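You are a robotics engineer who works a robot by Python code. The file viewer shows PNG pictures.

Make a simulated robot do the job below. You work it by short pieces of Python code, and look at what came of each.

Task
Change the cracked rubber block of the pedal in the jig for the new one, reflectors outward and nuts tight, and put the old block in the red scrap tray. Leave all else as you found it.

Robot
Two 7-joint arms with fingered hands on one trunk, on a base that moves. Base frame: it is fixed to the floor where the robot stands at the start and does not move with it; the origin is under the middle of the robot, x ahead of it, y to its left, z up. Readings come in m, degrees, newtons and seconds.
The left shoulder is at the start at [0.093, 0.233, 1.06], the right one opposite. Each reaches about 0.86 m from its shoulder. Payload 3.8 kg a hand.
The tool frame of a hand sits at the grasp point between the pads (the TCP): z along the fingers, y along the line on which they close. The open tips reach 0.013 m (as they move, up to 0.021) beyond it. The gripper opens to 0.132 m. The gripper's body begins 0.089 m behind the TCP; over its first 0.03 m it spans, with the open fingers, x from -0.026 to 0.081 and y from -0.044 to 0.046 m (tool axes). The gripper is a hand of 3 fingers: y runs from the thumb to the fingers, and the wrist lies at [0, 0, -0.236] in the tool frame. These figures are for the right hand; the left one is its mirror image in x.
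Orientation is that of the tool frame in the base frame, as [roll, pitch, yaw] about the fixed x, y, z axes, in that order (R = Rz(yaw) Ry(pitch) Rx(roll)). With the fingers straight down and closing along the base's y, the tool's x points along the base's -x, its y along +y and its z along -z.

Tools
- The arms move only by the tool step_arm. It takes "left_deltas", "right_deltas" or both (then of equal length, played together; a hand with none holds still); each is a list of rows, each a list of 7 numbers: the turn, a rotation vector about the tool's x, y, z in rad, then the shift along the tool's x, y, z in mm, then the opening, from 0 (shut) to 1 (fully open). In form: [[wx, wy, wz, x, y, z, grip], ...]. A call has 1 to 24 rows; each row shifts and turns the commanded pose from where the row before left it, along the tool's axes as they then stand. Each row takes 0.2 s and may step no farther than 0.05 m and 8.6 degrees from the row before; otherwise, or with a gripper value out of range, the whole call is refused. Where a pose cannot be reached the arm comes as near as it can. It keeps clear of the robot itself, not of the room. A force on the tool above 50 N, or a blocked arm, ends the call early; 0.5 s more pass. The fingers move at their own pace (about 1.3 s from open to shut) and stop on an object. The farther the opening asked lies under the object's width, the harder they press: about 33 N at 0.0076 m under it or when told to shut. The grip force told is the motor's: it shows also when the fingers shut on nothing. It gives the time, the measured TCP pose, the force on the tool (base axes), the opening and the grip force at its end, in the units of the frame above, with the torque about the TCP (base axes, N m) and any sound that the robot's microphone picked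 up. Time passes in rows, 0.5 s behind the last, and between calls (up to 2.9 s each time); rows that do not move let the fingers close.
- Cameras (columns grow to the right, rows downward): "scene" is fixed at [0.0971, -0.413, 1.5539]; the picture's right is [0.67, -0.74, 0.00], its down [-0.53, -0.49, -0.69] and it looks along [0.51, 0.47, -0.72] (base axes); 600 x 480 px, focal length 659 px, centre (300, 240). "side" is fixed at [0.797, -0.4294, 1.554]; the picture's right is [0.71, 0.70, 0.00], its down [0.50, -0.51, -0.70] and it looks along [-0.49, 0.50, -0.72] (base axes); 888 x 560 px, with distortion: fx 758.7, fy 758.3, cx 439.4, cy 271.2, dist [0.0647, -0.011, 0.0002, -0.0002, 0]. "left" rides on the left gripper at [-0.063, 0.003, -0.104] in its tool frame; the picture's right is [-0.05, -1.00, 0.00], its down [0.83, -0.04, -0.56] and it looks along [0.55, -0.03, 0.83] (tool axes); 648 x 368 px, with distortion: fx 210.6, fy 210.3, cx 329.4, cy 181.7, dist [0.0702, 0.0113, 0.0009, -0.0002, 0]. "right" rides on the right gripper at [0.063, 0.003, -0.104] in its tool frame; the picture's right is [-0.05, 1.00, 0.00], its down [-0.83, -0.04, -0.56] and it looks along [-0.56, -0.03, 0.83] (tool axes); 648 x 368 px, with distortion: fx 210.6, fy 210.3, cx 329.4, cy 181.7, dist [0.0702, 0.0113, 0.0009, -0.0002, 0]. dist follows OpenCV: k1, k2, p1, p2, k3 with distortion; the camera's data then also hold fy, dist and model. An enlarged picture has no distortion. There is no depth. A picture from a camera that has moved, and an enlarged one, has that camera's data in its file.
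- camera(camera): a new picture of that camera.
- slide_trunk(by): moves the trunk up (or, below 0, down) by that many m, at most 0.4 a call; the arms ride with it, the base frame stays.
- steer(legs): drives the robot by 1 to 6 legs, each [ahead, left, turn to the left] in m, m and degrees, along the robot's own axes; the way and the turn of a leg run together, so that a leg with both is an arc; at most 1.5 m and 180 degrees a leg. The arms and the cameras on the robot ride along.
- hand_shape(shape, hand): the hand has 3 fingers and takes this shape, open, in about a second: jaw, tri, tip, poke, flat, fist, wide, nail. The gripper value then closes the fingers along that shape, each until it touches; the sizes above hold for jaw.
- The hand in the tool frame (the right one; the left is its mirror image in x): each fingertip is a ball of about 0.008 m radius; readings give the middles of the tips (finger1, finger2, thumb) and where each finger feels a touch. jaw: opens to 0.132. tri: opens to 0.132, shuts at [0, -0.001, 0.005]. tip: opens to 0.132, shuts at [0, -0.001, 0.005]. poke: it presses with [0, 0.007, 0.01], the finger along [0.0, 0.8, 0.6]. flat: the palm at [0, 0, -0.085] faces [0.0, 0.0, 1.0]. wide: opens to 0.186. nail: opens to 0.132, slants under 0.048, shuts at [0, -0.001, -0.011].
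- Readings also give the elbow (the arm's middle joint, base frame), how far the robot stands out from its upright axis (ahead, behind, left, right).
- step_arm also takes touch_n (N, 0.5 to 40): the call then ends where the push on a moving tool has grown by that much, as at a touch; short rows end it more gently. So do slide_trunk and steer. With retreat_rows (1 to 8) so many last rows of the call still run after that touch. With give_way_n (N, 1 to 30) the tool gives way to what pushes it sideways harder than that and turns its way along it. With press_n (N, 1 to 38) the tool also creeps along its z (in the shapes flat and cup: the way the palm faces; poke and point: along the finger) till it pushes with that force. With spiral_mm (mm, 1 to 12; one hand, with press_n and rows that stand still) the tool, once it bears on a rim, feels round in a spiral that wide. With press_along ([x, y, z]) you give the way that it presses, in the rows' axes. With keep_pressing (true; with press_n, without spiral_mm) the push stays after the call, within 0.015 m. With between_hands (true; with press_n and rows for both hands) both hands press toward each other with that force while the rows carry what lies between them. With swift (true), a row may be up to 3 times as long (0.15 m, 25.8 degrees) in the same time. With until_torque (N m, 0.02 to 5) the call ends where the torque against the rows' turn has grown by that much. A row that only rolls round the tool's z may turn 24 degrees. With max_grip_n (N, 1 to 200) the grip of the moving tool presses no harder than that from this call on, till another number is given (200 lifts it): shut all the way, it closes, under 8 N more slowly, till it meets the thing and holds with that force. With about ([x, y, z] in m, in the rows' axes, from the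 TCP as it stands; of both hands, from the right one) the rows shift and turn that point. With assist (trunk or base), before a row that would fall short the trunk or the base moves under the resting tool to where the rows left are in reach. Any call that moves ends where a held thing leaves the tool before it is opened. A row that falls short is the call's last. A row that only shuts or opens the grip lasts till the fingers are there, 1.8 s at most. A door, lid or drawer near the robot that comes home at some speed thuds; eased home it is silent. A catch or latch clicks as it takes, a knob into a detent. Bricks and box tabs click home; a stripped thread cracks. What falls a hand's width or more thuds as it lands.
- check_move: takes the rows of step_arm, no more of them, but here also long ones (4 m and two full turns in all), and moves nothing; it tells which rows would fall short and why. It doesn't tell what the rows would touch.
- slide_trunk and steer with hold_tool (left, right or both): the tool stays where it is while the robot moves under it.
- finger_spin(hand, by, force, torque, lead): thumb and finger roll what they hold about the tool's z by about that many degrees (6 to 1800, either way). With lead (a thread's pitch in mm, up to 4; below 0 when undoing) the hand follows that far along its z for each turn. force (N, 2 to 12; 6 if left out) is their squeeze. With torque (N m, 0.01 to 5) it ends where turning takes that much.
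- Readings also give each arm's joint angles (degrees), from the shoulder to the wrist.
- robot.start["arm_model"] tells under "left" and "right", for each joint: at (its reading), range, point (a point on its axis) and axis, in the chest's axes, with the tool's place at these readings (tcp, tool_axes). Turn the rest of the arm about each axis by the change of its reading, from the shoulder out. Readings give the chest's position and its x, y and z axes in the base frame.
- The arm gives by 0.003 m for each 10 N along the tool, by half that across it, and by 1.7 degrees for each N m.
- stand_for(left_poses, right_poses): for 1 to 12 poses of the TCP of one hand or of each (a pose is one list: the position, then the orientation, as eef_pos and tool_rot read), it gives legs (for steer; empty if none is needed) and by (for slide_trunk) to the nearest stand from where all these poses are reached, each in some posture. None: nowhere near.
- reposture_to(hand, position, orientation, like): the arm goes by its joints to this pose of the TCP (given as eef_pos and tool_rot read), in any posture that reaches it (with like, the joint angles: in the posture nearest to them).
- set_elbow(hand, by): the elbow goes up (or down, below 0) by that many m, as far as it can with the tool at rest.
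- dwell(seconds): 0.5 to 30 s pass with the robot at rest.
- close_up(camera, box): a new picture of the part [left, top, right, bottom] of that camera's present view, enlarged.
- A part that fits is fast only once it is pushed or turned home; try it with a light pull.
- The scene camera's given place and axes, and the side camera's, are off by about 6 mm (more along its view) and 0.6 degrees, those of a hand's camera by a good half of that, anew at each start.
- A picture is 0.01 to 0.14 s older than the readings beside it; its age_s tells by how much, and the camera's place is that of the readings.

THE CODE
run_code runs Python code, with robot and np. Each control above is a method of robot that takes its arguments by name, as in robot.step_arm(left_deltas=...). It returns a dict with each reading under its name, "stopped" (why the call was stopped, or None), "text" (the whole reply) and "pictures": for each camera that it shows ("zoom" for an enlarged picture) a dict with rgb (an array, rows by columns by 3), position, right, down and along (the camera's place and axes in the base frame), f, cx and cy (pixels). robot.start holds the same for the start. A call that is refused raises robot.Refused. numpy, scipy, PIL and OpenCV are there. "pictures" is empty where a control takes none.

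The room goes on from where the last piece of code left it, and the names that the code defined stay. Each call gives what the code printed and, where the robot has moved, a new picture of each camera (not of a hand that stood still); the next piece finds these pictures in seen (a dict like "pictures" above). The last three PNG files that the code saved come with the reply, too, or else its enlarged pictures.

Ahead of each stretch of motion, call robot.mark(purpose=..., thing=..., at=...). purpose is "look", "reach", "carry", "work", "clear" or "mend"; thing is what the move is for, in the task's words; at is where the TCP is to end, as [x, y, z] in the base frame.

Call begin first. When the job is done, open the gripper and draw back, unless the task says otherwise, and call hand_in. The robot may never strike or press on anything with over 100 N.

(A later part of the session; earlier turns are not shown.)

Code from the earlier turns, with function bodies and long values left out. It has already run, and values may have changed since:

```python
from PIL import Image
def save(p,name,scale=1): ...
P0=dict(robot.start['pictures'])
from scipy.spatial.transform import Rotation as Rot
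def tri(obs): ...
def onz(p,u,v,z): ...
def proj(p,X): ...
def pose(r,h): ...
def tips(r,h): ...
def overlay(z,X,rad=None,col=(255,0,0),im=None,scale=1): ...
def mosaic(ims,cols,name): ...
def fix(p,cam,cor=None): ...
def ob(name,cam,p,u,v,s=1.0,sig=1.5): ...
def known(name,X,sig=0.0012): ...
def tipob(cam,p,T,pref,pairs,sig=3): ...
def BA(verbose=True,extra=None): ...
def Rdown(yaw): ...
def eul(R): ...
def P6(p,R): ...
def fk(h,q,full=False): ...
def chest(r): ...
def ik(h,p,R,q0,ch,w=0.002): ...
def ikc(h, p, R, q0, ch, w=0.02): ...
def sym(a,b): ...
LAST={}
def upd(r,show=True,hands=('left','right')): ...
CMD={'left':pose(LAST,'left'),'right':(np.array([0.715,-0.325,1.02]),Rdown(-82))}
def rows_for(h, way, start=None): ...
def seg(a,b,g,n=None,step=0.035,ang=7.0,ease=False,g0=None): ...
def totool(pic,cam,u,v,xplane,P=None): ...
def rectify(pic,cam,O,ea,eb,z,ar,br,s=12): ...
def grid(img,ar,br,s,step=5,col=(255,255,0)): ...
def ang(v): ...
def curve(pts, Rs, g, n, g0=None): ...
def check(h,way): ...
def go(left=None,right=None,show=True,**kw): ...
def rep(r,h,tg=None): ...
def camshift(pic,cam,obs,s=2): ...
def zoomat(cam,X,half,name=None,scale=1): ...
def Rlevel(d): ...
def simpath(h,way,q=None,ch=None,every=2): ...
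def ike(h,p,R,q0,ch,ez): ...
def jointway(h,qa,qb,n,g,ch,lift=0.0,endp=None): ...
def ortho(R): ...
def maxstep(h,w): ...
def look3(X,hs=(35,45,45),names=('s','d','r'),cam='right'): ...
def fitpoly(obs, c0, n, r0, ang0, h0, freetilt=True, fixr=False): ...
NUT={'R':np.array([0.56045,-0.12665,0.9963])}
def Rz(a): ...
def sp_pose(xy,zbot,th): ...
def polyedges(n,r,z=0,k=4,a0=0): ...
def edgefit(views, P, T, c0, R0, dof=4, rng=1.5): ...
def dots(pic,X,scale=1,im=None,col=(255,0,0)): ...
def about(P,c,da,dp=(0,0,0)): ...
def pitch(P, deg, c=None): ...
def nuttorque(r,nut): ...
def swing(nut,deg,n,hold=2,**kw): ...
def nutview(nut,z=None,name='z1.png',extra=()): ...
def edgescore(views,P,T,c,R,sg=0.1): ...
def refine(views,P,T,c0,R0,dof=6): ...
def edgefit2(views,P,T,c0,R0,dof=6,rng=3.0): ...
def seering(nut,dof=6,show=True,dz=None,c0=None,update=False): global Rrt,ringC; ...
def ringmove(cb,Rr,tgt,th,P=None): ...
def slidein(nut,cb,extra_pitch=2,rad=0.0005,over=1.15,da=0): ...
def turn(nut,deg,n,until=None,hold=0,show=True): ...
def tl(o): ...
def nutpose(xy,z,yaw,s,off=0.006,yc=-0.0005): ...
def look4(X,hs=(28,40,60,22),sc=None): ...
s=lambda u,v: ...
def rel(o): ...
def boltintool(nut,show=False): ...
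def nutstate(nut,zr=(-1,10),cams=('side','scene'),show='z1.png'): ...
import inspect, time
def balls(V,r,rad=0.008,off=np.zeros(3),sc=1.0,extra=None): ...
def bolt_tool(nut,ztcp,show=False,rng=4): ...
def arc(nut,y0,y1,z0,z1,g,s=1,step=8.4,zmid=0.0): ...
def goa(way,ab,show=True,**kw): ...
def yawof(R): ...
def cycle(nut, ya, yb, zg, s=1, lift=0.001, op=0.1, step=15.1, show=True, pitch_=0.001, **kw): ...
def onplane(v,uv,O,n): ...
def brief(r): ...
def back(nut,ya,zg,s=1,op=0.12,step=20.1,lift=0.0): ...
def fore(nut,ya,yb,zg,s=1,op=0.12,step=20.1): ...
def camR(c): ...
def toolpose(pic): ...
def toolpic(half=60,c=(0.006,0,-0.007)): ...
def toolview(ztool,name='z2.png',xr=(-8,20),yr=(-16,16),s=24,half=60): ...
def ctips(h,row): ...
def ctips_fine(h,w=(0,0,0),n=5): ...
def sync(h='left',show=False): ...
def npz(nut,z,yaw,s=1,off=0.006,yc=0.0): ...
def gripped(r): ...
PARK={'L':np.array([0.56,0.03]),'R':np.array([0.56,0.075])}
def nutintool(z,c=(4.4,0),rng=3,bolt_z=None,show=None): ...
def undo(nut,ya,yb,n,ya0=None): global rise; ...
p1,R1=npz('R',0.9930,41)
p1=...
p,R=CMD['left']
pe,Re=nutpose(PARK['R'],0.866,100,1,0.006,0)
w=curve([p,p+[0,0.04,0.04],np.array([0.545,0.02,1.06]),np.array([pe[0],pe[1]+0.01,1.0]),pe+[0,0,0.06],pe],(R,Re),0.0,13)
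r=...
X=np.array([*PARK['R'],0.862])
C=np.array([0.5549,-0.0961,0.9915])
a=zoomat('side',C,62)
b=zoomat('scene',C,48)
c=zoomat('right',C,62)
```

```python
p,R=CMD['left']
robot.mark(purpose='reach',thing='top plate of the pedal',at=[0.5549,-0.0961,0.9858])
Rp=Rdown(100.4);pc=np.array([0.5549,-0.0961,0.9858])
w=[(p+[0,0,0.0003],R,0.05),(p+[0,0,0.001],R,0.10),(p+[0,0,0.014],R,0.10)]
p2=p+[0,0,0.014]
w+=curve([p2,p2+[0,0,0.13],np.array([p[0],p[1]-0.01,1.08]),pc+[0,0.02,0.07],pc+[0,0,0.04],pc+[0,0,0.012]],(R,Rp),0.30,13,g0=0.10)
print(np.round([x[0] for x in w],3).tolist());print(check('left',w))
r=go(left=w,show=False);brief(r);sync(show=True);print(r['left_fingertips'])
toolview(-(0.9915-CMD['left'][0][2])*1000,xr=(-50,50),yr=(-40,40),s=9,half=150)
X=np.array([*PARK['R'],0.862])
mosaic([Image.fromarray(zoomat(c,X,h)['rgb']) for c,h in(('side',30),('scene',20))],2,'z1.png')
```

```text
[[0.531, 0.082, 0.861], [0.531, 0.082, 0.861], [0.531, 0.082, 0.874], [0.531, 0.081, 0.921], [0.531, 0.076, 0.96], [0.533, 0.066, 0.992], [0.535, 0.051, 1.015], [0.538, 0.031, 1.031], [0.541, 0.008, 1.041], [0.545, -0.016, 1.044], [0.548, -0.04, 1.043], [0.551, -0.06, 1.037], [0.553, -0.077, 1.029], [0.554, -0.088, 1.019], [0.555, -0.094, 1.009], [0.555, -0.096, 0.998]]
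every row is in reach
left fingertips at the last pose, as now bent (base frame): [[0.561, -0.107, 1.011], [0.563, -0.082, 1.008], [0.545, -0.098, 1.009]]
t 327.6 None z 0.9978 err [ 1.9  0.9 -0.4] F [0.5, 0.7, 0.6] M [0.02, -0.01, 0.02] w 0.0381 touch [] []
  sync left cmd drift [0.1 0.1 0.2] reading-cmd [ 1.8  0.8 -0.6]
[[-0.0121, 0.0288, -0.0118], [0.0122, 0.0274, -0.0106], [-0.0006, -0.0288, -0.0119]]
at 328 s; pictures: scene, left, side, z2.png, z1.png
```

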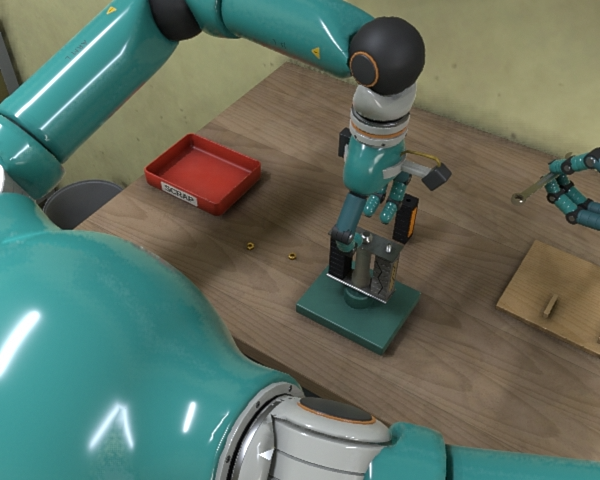

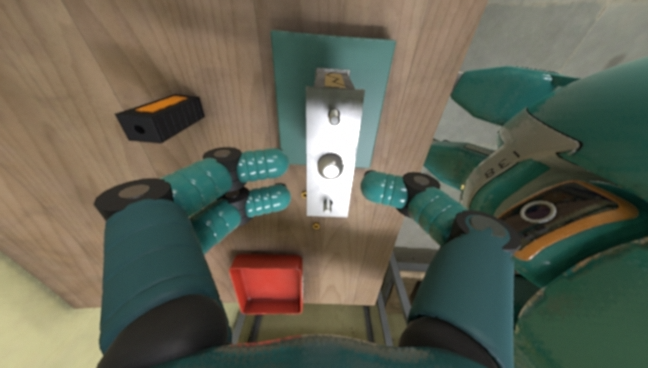

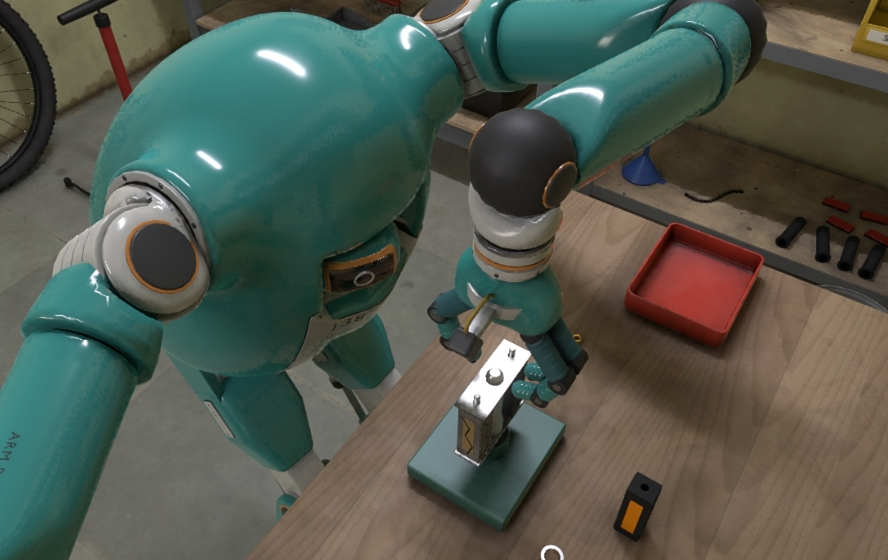

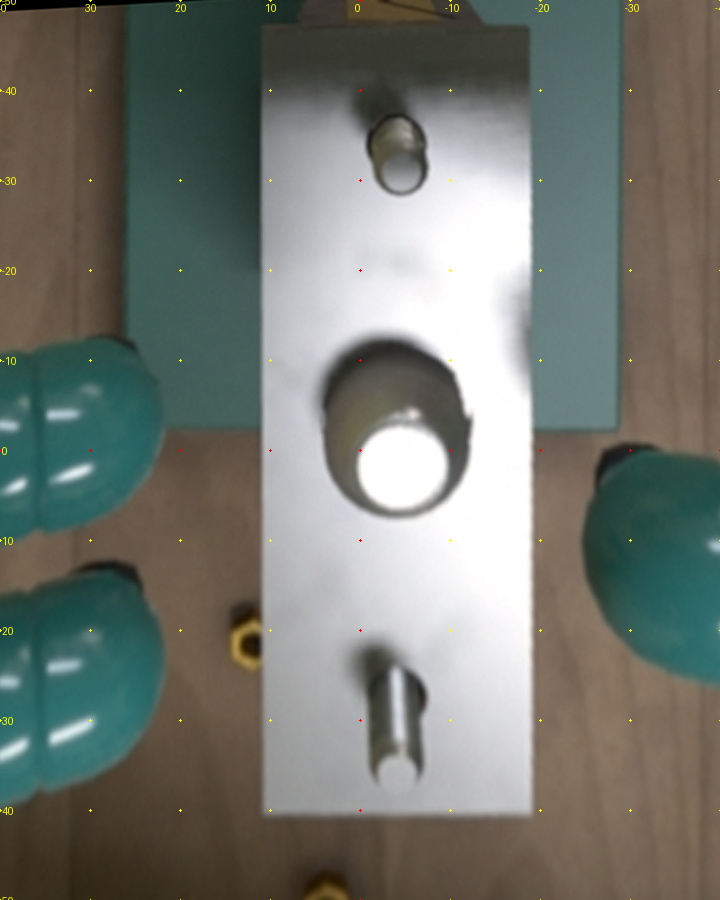

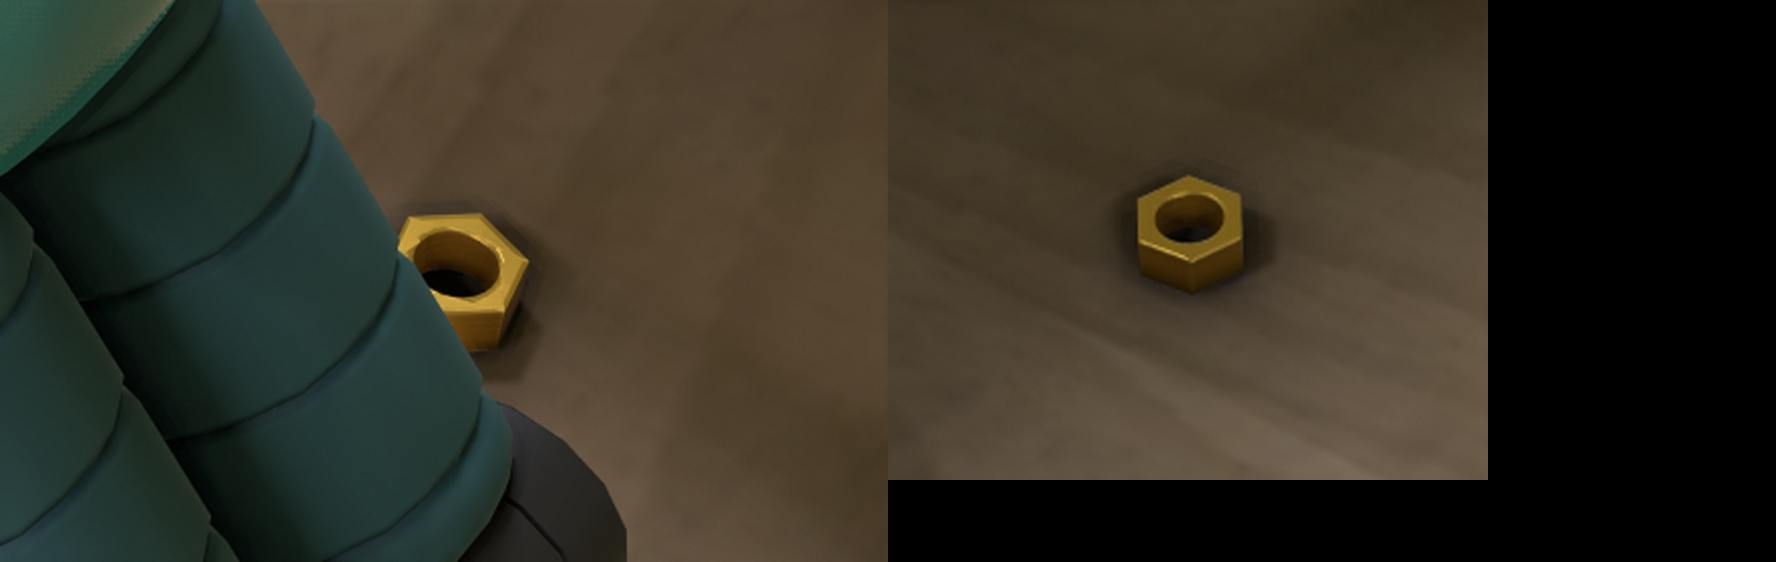

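```python
p,R=CMD['left'];pg=pc+R@np.array([-0.001,-0.0024,0]);pg[2]=0.9857
r=go(left=seg((p,R),(pg,R),0.25,n=3,g0=0.30),show=False);brief(r);sync(show=True);print(r['left_fingertips'])
toolview(-(0.9915-0.9857)*1000,xr=(-50,50),yr=(-40,40),s=9,half=150)
Image.fromarray(zoomat('right',C,40)['rgb']).rotate(-90,expand=True).resize((736,1296)).save('z3.png')
mosaic([Image.fromarray(zoomat(c,C,h)['rgb']) for c,h in(('side',60),('scene',40))],2,'z1.png')
```

```text
t 328.7 None z 0.9857 err [0.7 0.7 1.1] F [0.4, -0.3, -0.3] M [-0.02, 0.0, 0.0] w 0.0345 touch [] []
  sync left cmd drift [-0.1 -0.1  0. ] reading-cmd [0.8 0.9 1. ]
[[-0.0125, 0.0248, -0.0104], [0.012, 0.0255, -0.0113], [0.0, -0.0252, -0.0124]]
at 329 s; pictures: scene, left, side, z2.png, z3.png, z1.png
```

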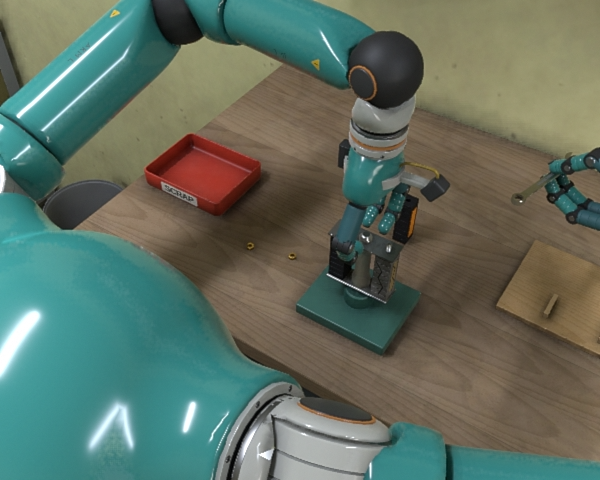

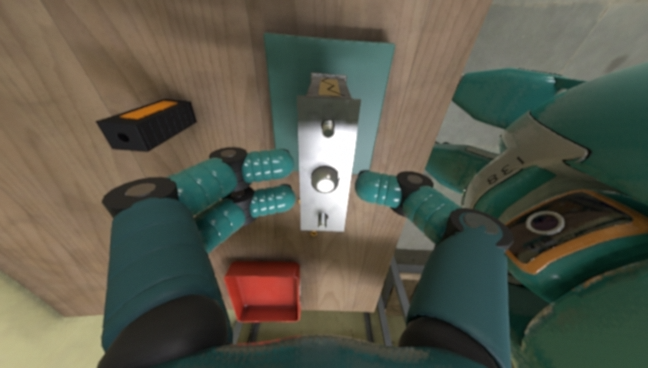

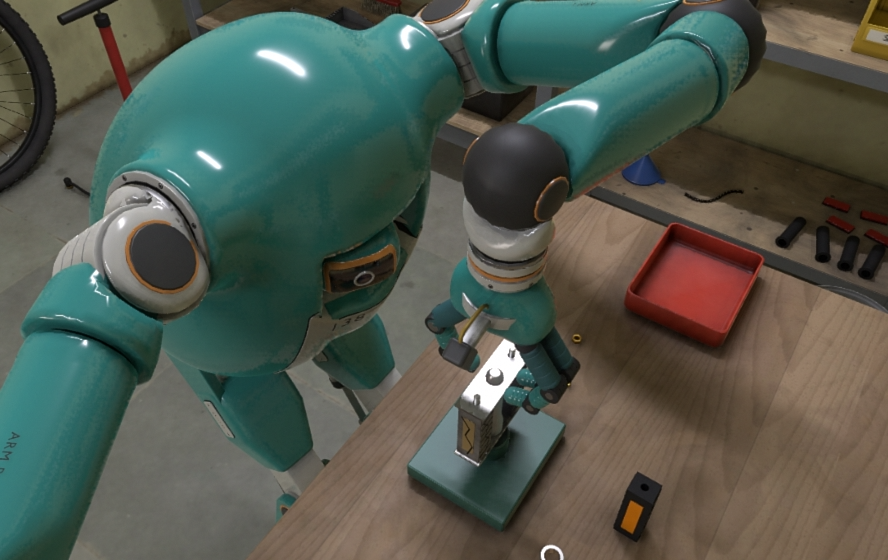

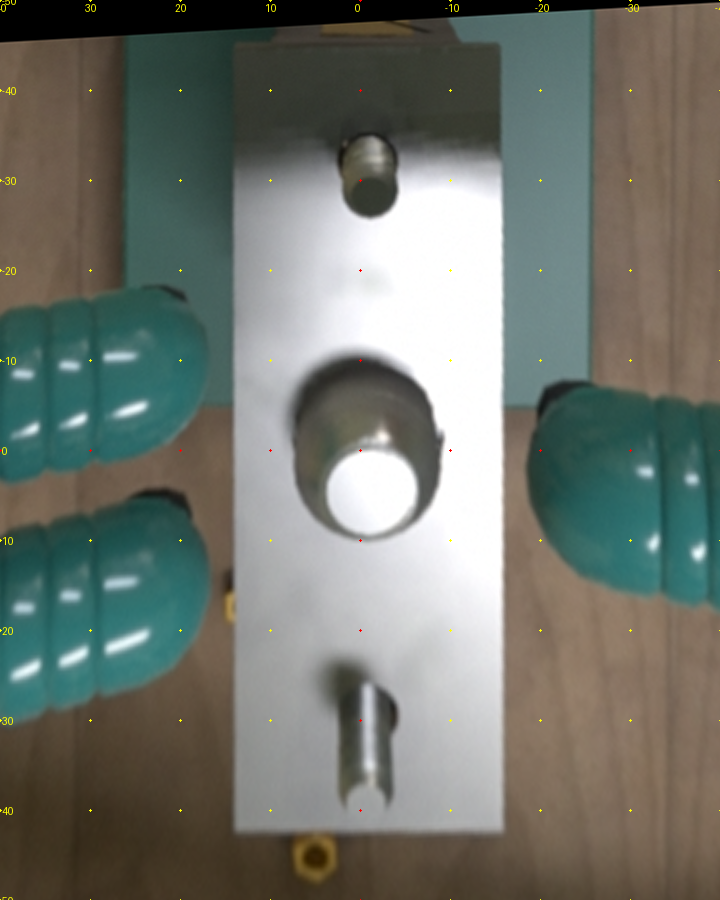

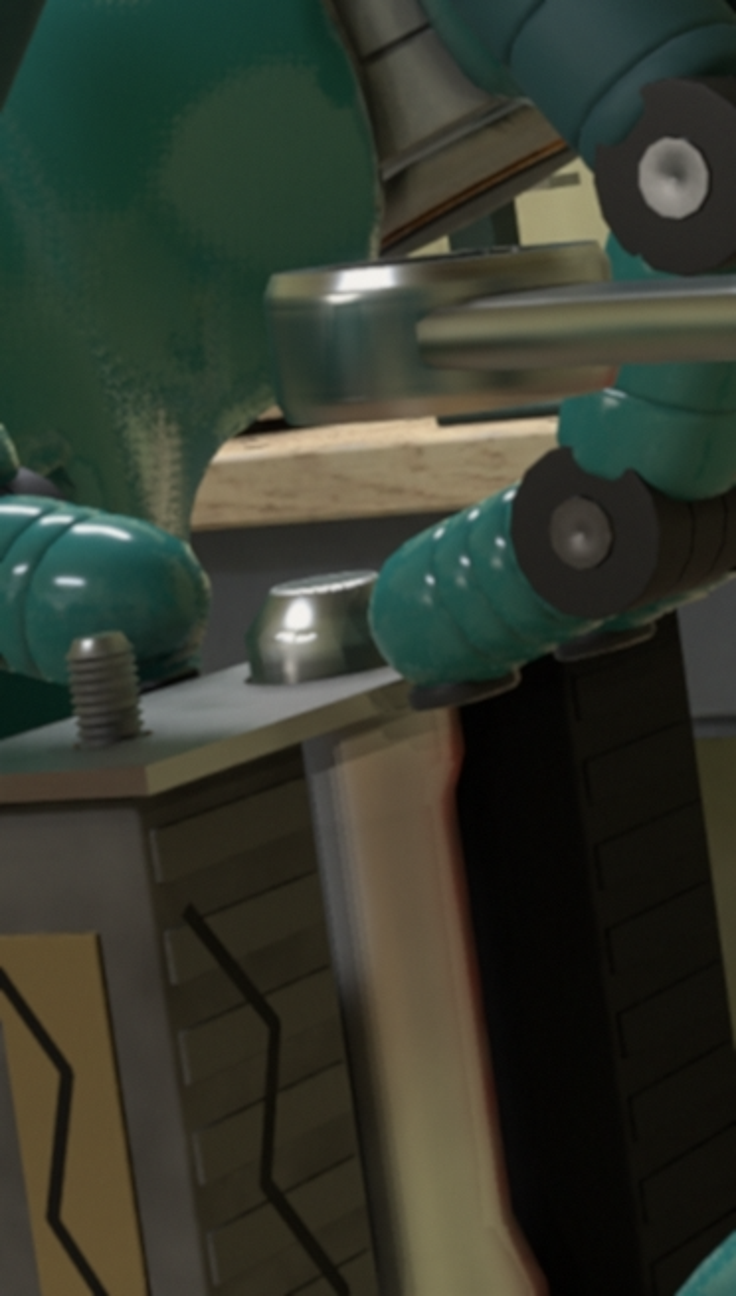

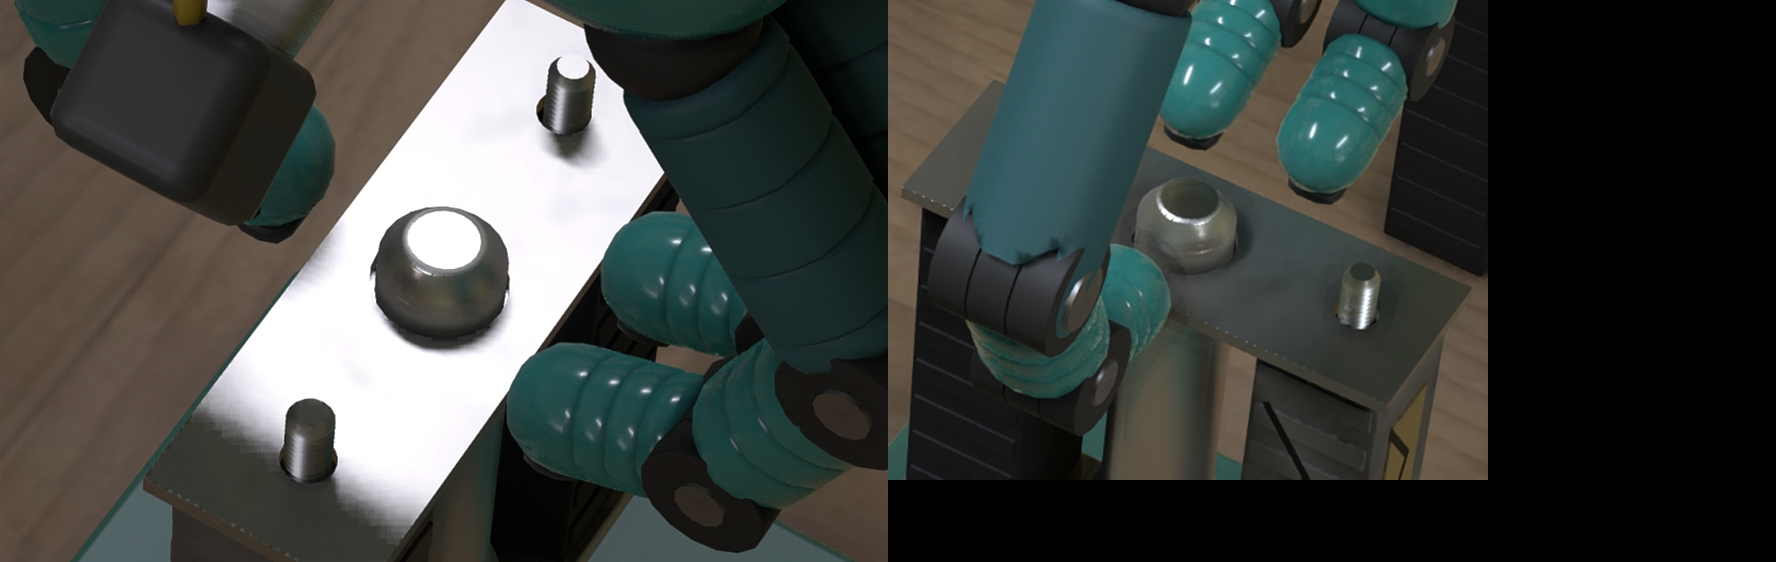

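```python
p,R=CMD['left'];p1=p-[0,0,0.0008]
robot.mark(purpose='carry',thing='top plate of the pedal',at=[0.63,0.08,0.857])
r=go(left=[(p1,R,0.23),(p1,R,0.0)],show=False,max_grip_n=8);brief(r);sync(show=True);print(r['left_fingertips'],r['left_finger_force'])
Image.fromarray(zoomat('right',C,40)['rgb']).rotate(-90,expand=True).save('za.png')
T=r.get('left_touch') or [None]*3
if all(t is not None for t in T):
    p1=CMD['left'][0]
    r=go(left=[(p1+[0,0,z],R,0.0) for z in(0.002,0.005,0.009,0.013,0.018,0.024)],show=False,touch_n=5);brief(r)
toolview(-(0.9915-0.9852)*1000,xr=(-50,50),yr=(-40,40),s=9,half=150)
mosaic([Image.open('za.png'),Image.fromarray(zoomat('right',C+[0,0,0.01],60)['rgb']).rotate(-90,expand=True)],2,'z3.png')
mosaic([Image.fromarray(zoomat(c,C,h)['rgb']) for c,h in(('side',80),('scene',50))],2,'z1.png')
```

```text
t 330.0 None z 0.985 err [0.9 0.4 1.5] F [2.1, 0.5, 2.9] M [0.02, -0.02, 0.0] w 0.0236 touch [(-10.6, 13.8, -4.1), (11.6, 14.1, -5.0), (-2.6, -15.9, -3.5)] []
  sync left cmd drift [ 0.  -0.  -0.2] reading-cmd [0.9 0.4 1.7]
[[-0.0117, 0.0188, -0.0109], [0.0116, 0.0202, -0.0103], [-0.0004, -0.0225, -0.0118]] 5.2
t 331.8 None z 1.0088 err [-0.1 -0.1  0.8] F [0.2, -0.1, 0.2] M [-0.01, -0.01, 0.04] w 0.0228 touch [(-9.9, 13.4, -3.1), (13.1, 14.0, -2.5), (-4.0, -15.2, -4.3)] []
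at 332 s; pictures: scene, left, side, z2.png, z3.png, z1.png
```

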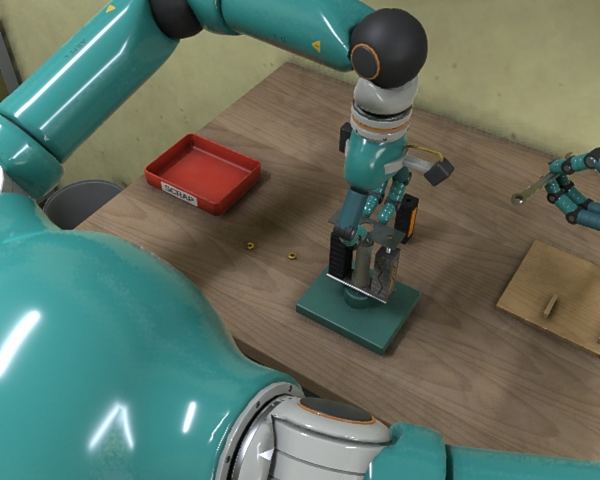

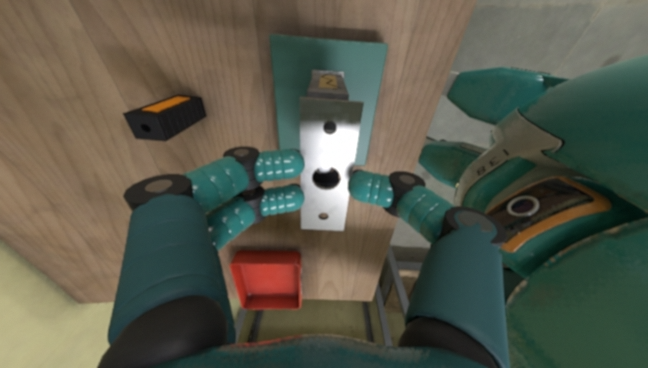

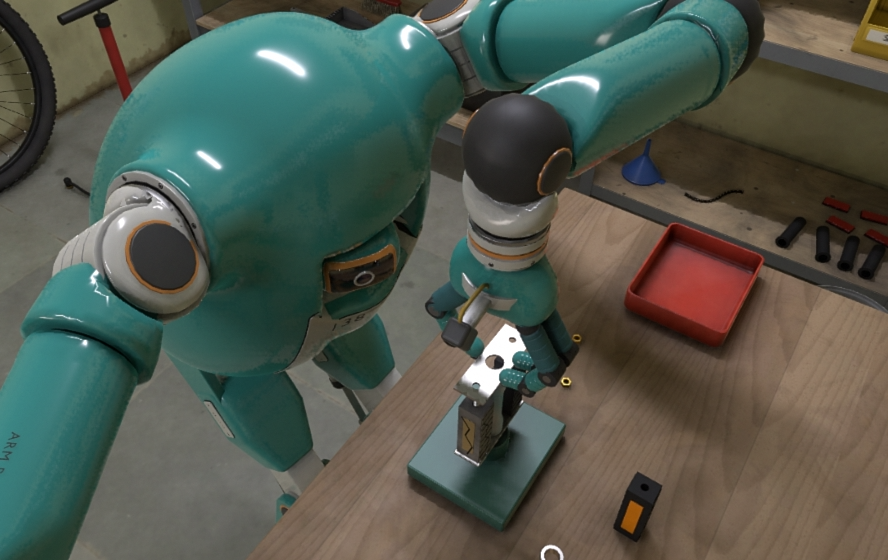

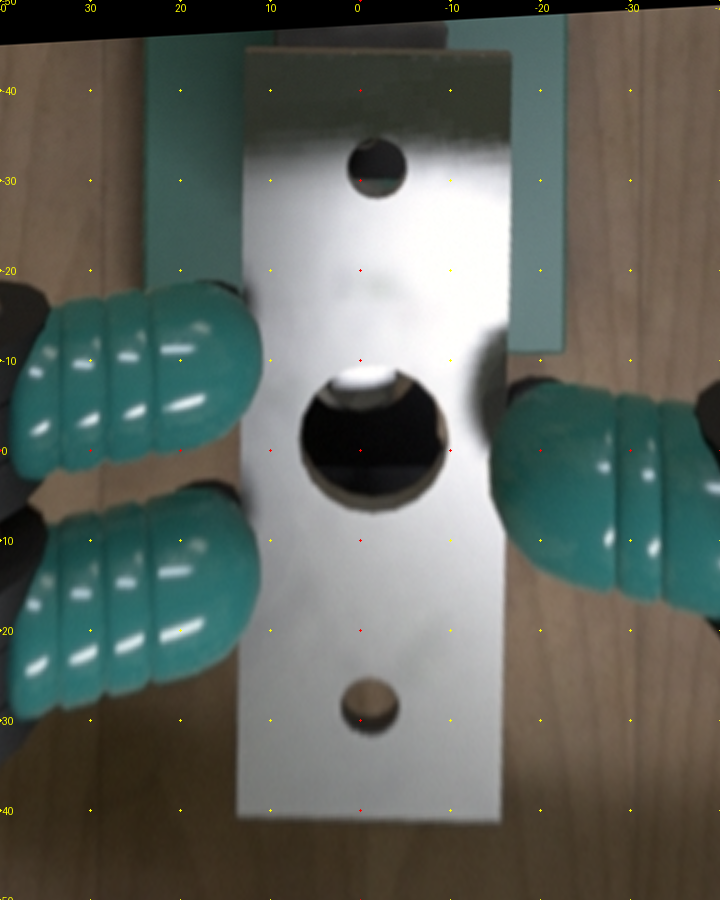

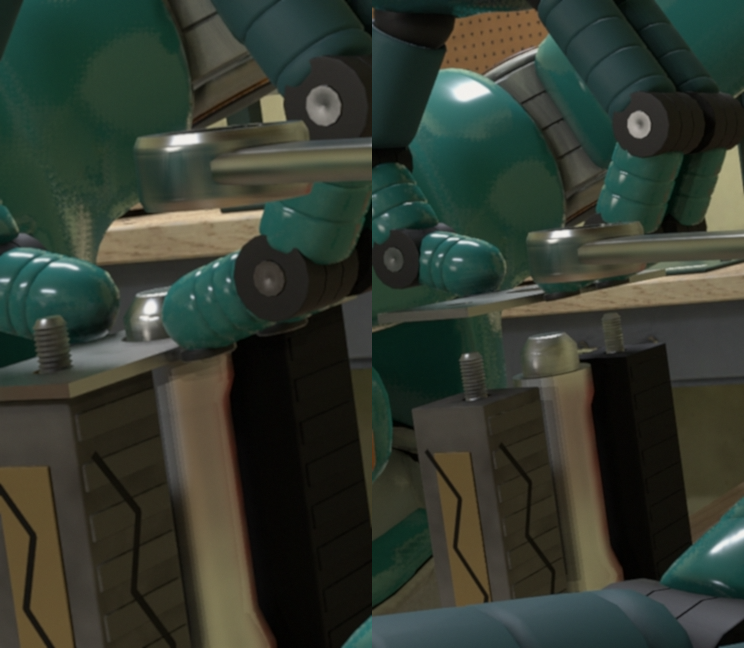

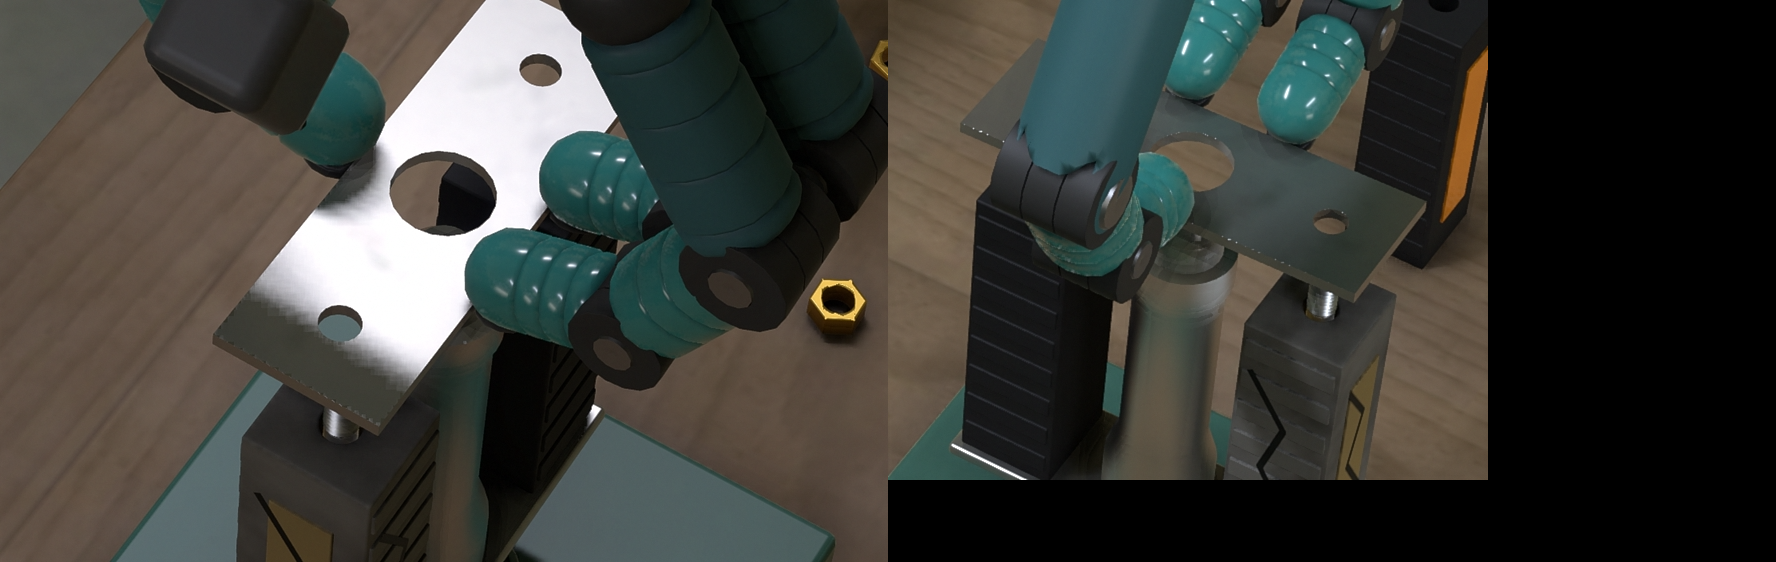

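```python
sync();p,R=CMD['left']
pe=np.array([0.632,0.082,0.866])
w=curve([p,p+[0.015,0.02,0.012],np.array([0.61,0.01,1.03]),np.array([pe[0],pe[1],0.97]),pe+[0,0,0.04],pe],(R,R),0.0,13)
print(np.round([x[0] for x in w],3).tolist());print(check('left',w))
r=go(left=w,show=False);brief(r)
if gripped(r):
    r=go(left=[(pe-[0,0,z/1000],R,0.0) for z in(2,4,5.5,6.5,7.5,8.5,9.5,10.5,11.5)],touch_n=1.5,show=False);brief(r);sync(show=True)
X=np.array([pe[0],pe[1],0.862]);toolview(-4,xr=(-50,50),yr=(-40,40),s=9,half=150)
mosaic([Image.fromarray(zoomat(c,X,h)['rgb']) for c,h in(('side',80),('scene',50))],2,'z1.png')
```

```text
[[0.56, -0.086, 1.013], [0.569, -0.069, 1.015], [0.579, -0.048, 1.015], [0.59, -0.026, 1.011], [0.6, -0.003, 1.003], [0.609, 0.019, 0.992], [0.616, 0.038, 0.977], [0.622, 0.054, 0.96], [0.627, 0.066, 0.941], [0.63, 0.075, 0.921], [0.631, 0.08, 0.901], [0.632, 0.082, 0.883], [0.632, 0.082, 0.866]]
every row is in reach
left fingertips at the last pose, as now bent (base frame): [[0.653, 0.074, 0.877], [0.648, 0.097, 0.877], [0.61, 0.078, 0.878]]
t 334.8 None z 0.866 err [-0.6  0.3  0.5] F [0.1, 1.0, -0.7] M [0.0, 0.0, 0.02] w 0.0228 touch [(-10.1, 14.0, -3.2), (13.6, 13.8, -1.9), (-3.3, -16.1, -4.0)] []
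t 337.0 stopped in row 9 (left hand): the force on the tool changed by as much as was asked; the commanded pose now lies on the row's line, as far along as the tool got z 0.8584 err [-1.   0.6  0. ] F [-0.5, 0.3, 0.7] M [-0.01, -0.02, 0.03] w 0.0229 touch [(-11.0, 13.6, -4.7), (13.3, 14.2, -4.1), (-1.4, -16.1, -3.9)] []
  sync left cmd drift [-0.1  0.2 -0.7] reading-cmd [-0.9  0.4  0.7]
at 337 s; pictures: scene, left, side, z2.png, z1.png
```

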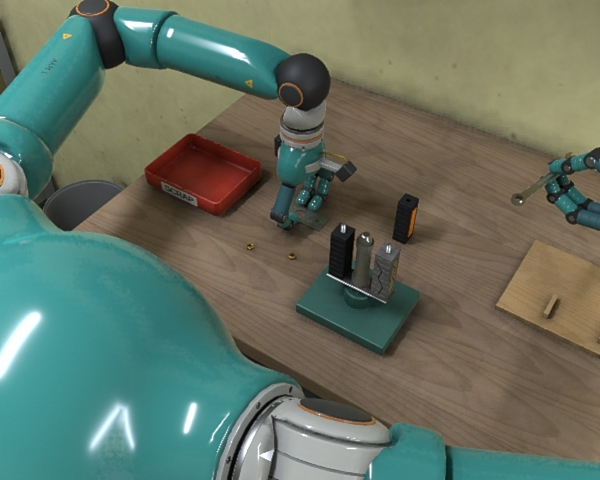

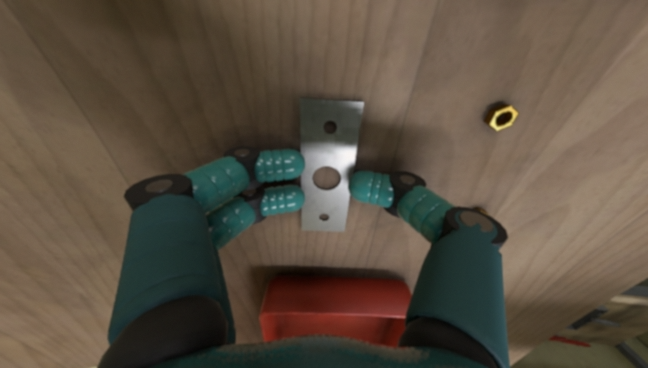

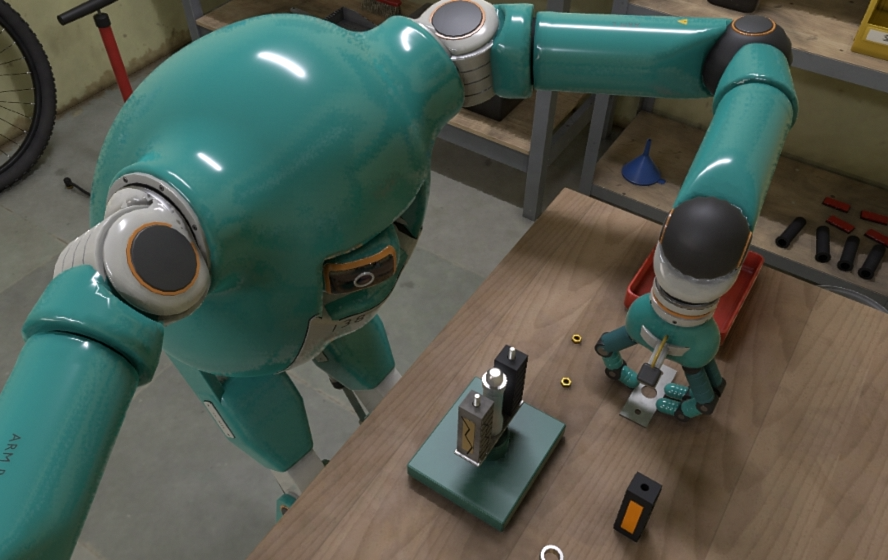

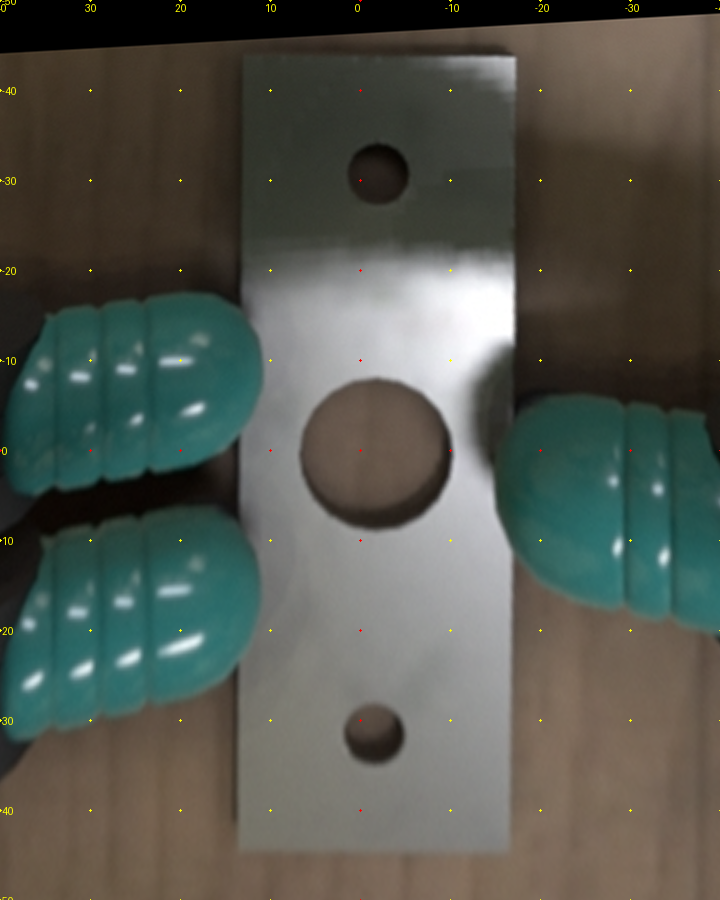

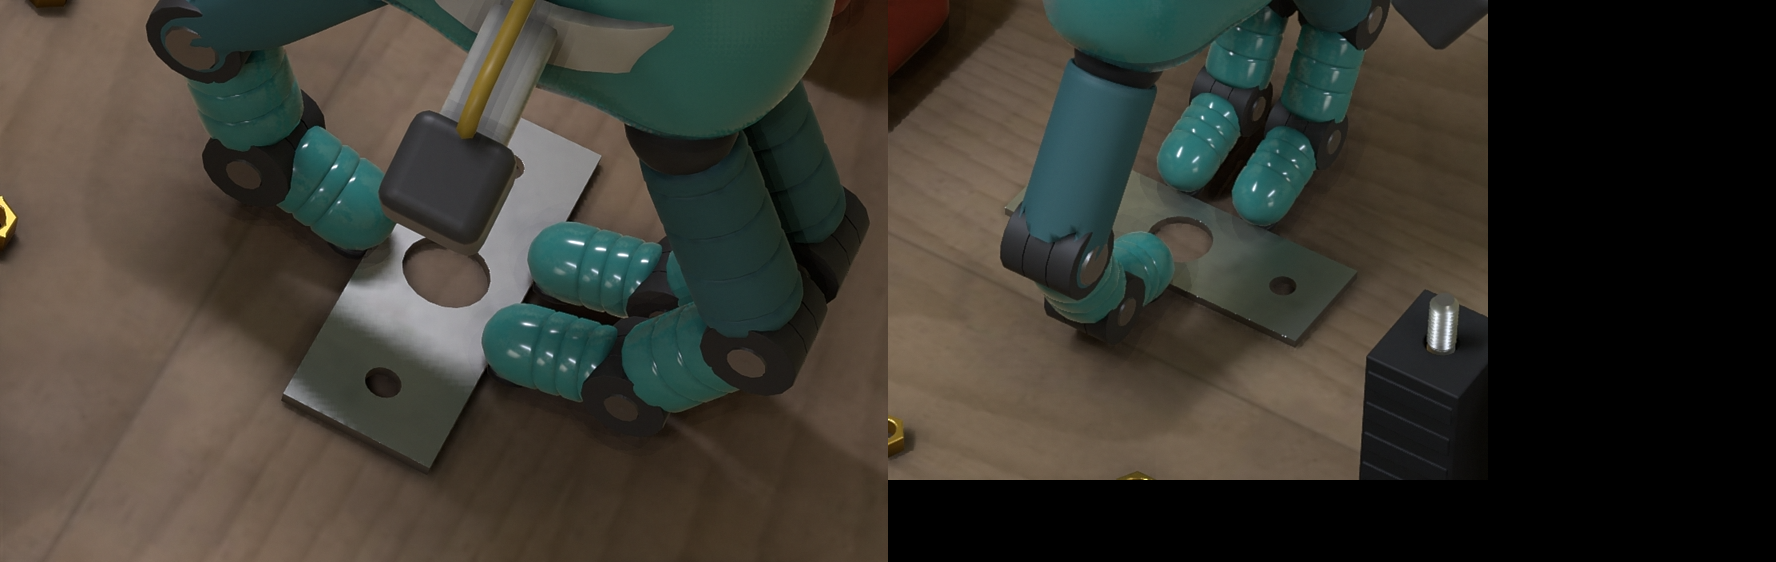

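```python
sc_=fix(P0['scene'],'scene');sd_=fix(P0['side'],'side')
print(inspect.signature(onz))
TR=np.array([onplane(sc_,uv,np.array([0,0,0.888]),np.array([0,0,1.])) for uv in((143,168),(190,133),(264,163),(214,200))]);print(np.round(TR,3),TR.mean(0))
TR2=np.array([onplane(sd_,uv,np.array([0,0,0.888]),np.array([0,0,1.])) for uv in((671,222),(766,255),(720,333),(623,297))]);print(np.round(TR2,3),TR2.mean(0))
def tilted(yaw,t): return Rdown(yaw)@Rot.from_euler('y',-t,degrees=True).as_matrix()
q0=np.array(LAST['left_joint angles'],float);ch=chest(LAST)
for yaw in(90,100,115,130):
    for t in(45,55):
        R_=tilted(yaw,t);p_=np.array([0.584,0.25,0.905])-R_[:,2]*[1,1,0]*0.02
        q,e,m,el=ikc('left',p_,R_,q0,ch);print(yaw,t,'z',np.round(R_[:,2],2),'x',np.round(R_[:,0],2),np.round(q),round(e,1),round(m),np.round(el,2))
save(zoomat('side',np.array([0.56045,-0.12665,0.975]),70),'z1.png',1.3);save(zoomat('scene',np.array([0.555,-0.096,0.955]),60),'z2.png',1.6)
```

```text
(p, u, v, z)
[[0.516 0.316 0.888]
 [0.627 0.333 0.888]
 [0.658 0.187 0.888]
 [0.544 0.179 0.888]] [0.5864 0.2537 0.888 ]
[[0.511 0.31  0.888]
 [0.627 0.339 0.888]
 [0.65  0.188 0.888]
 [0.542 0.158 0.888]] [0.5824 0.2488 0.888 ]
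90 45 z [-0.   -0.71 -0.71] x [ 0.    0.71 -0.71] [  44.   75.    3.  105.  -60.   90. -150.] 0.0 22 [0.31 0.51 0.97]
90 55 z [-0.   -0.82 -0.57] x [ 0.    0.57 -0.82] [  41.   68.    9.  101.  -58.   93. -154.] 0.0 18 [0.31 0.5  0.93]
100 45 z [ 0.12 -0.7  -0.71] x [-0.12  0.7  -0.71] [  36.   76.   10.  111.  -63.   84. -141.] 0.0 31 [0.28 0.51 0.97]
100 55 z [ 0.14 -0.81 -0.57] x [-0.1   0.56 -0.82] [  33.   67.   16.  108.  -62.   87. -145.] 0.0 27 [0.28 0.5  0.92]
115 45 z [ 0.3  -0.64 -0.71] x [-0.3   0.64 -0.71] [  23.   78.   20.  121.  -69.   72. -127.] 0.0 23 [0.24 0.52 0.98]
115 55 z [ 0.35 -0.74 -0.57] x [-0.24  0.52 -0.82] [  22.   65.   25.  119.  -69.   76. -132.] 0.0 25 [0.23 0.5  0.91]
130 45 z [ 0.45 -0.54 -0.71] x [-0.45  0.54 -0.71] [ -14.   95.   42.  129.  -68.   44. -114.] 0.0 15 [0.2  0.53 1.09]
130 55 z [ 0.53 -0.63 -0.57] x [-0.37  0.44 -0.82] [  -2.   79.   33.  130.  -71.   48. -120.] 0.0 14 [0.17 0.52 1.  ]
at 337 s; pictures: z1.png, z2.png
```

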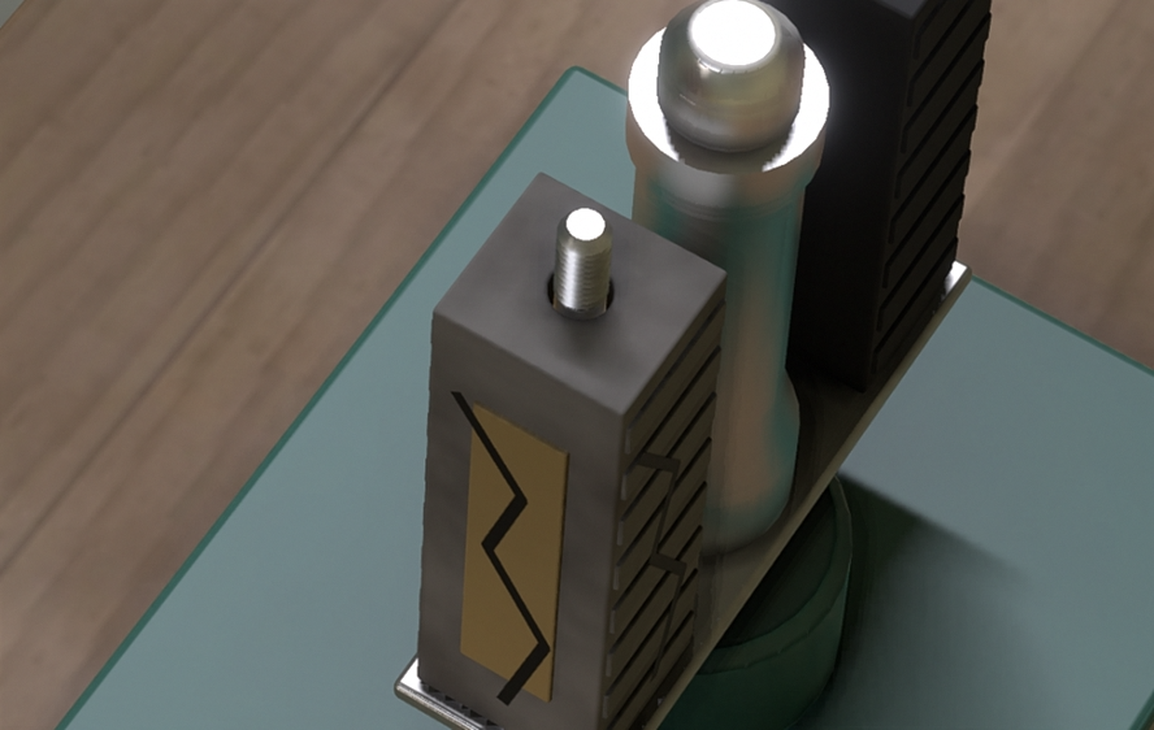

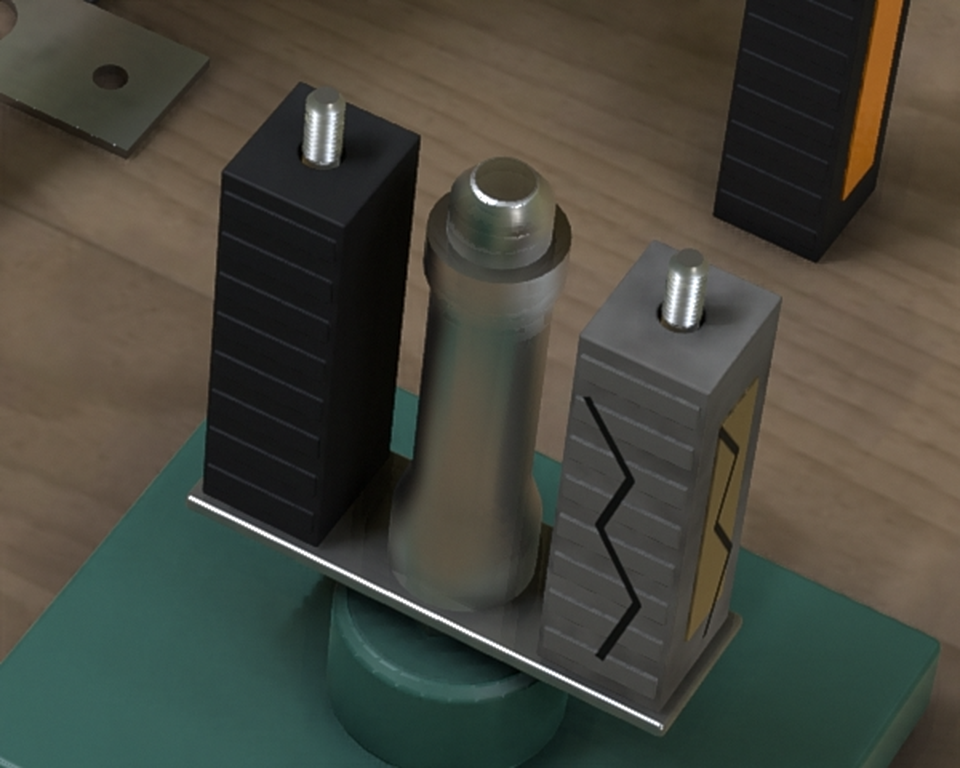

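```python
p,R=CMD['left'];PLATE_CMD=(p.copy(),R.copy())
pb=np.array([NUT['R'][0],NUT['R'][1],0.964])+R@np.array([-0.0003,-0.0012,0])
robot.mark(purpose='reach',thing='cracked rubber block',at=[float(x) for x in pb])
w=[(p+[0,0,0.0003],R,0.23),(p+[0,0,0.001],R,0.28),(p+[0,0,0.014],R,0.28)]
p2=p+[0,0,0.014]
w+=curve([p2,p2+[0,0,0.12],np.array([p[0]-0.01,p[1]-0.03,1.07]),pb+[0.01,0.02,0.12],pb+[0,0,0.08],pb+[0,0,0.04]],(R,R),0.30,12,g0=0.28)
w+=[(pb+[0,0,0.025],R,0.3),(pb+[0,0,0.01],R,0.3),(pb,R,0.28)]
print(np.round([x[0] for x in w],3).tolist());print(check('left',w))
r=go(left=w,show=False);brief(r);sync(show=True);print(r['left_fingertips'])
toolview(-(0.9893-0.964)*1000,xr=(-30,40),yr=(-40,40),s=10,half=150)
mosaic([Image.fromarray(zoomat(c,pb+[0,0,0.015],h)['rgb']) for c,h in(('side',70),('scene',45))],2,'z1.png')
```

```text
[[0.632, 0.082, 0.858], [0.632, 0.082, 0.859], [0.632, 0.082, 0.872], [0.631, 0.08, 0.919], [0.628, 0.071, 0.959], [0.623, 0.054, 0.993], [0.615, 0.032, 1.019], [0.606, 0.004, 1.038], [0.596, -0.026, 1.05], [0.585, -0.055, 1.055], [0.576, -0.082, 1.053], [0.569, -0.103, 1.046], [0.563, -0.117, 1.035], [0.56, -0.125, 1.02], [0.559, -0.127, 1.004], [0.559, -0.127, 0.989], [0.559, -0.127, 0.974], [0.559, -0.127, 0.964]]
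every row is in reach
left fingertips at the last pose, as now bent (base frame): [[0.581, -0.136, 0.975], [0.576, -0.112, 0.975], [0.538, -0.131, 0.976]]
t 342.1 None z 0.964 err [ 2.  -0.4 -0.2] F [0.2, 0.2, -0.7] M [0.0, -0.03, 0.01] w 0.0375 touch [] []
  sync left cmd drift [ 0.3 -0.1  0.2] reading-cmd [ 1.7 -0.4 -0.4]
[[-0.0114, 0.0259, -0.0109], [0.0122, 0.0276, -0.0113], [-0.0001, -0.0281, -0.0119]]
at 342 s; pictures: scene, left, side, z2.png, z1.png
```

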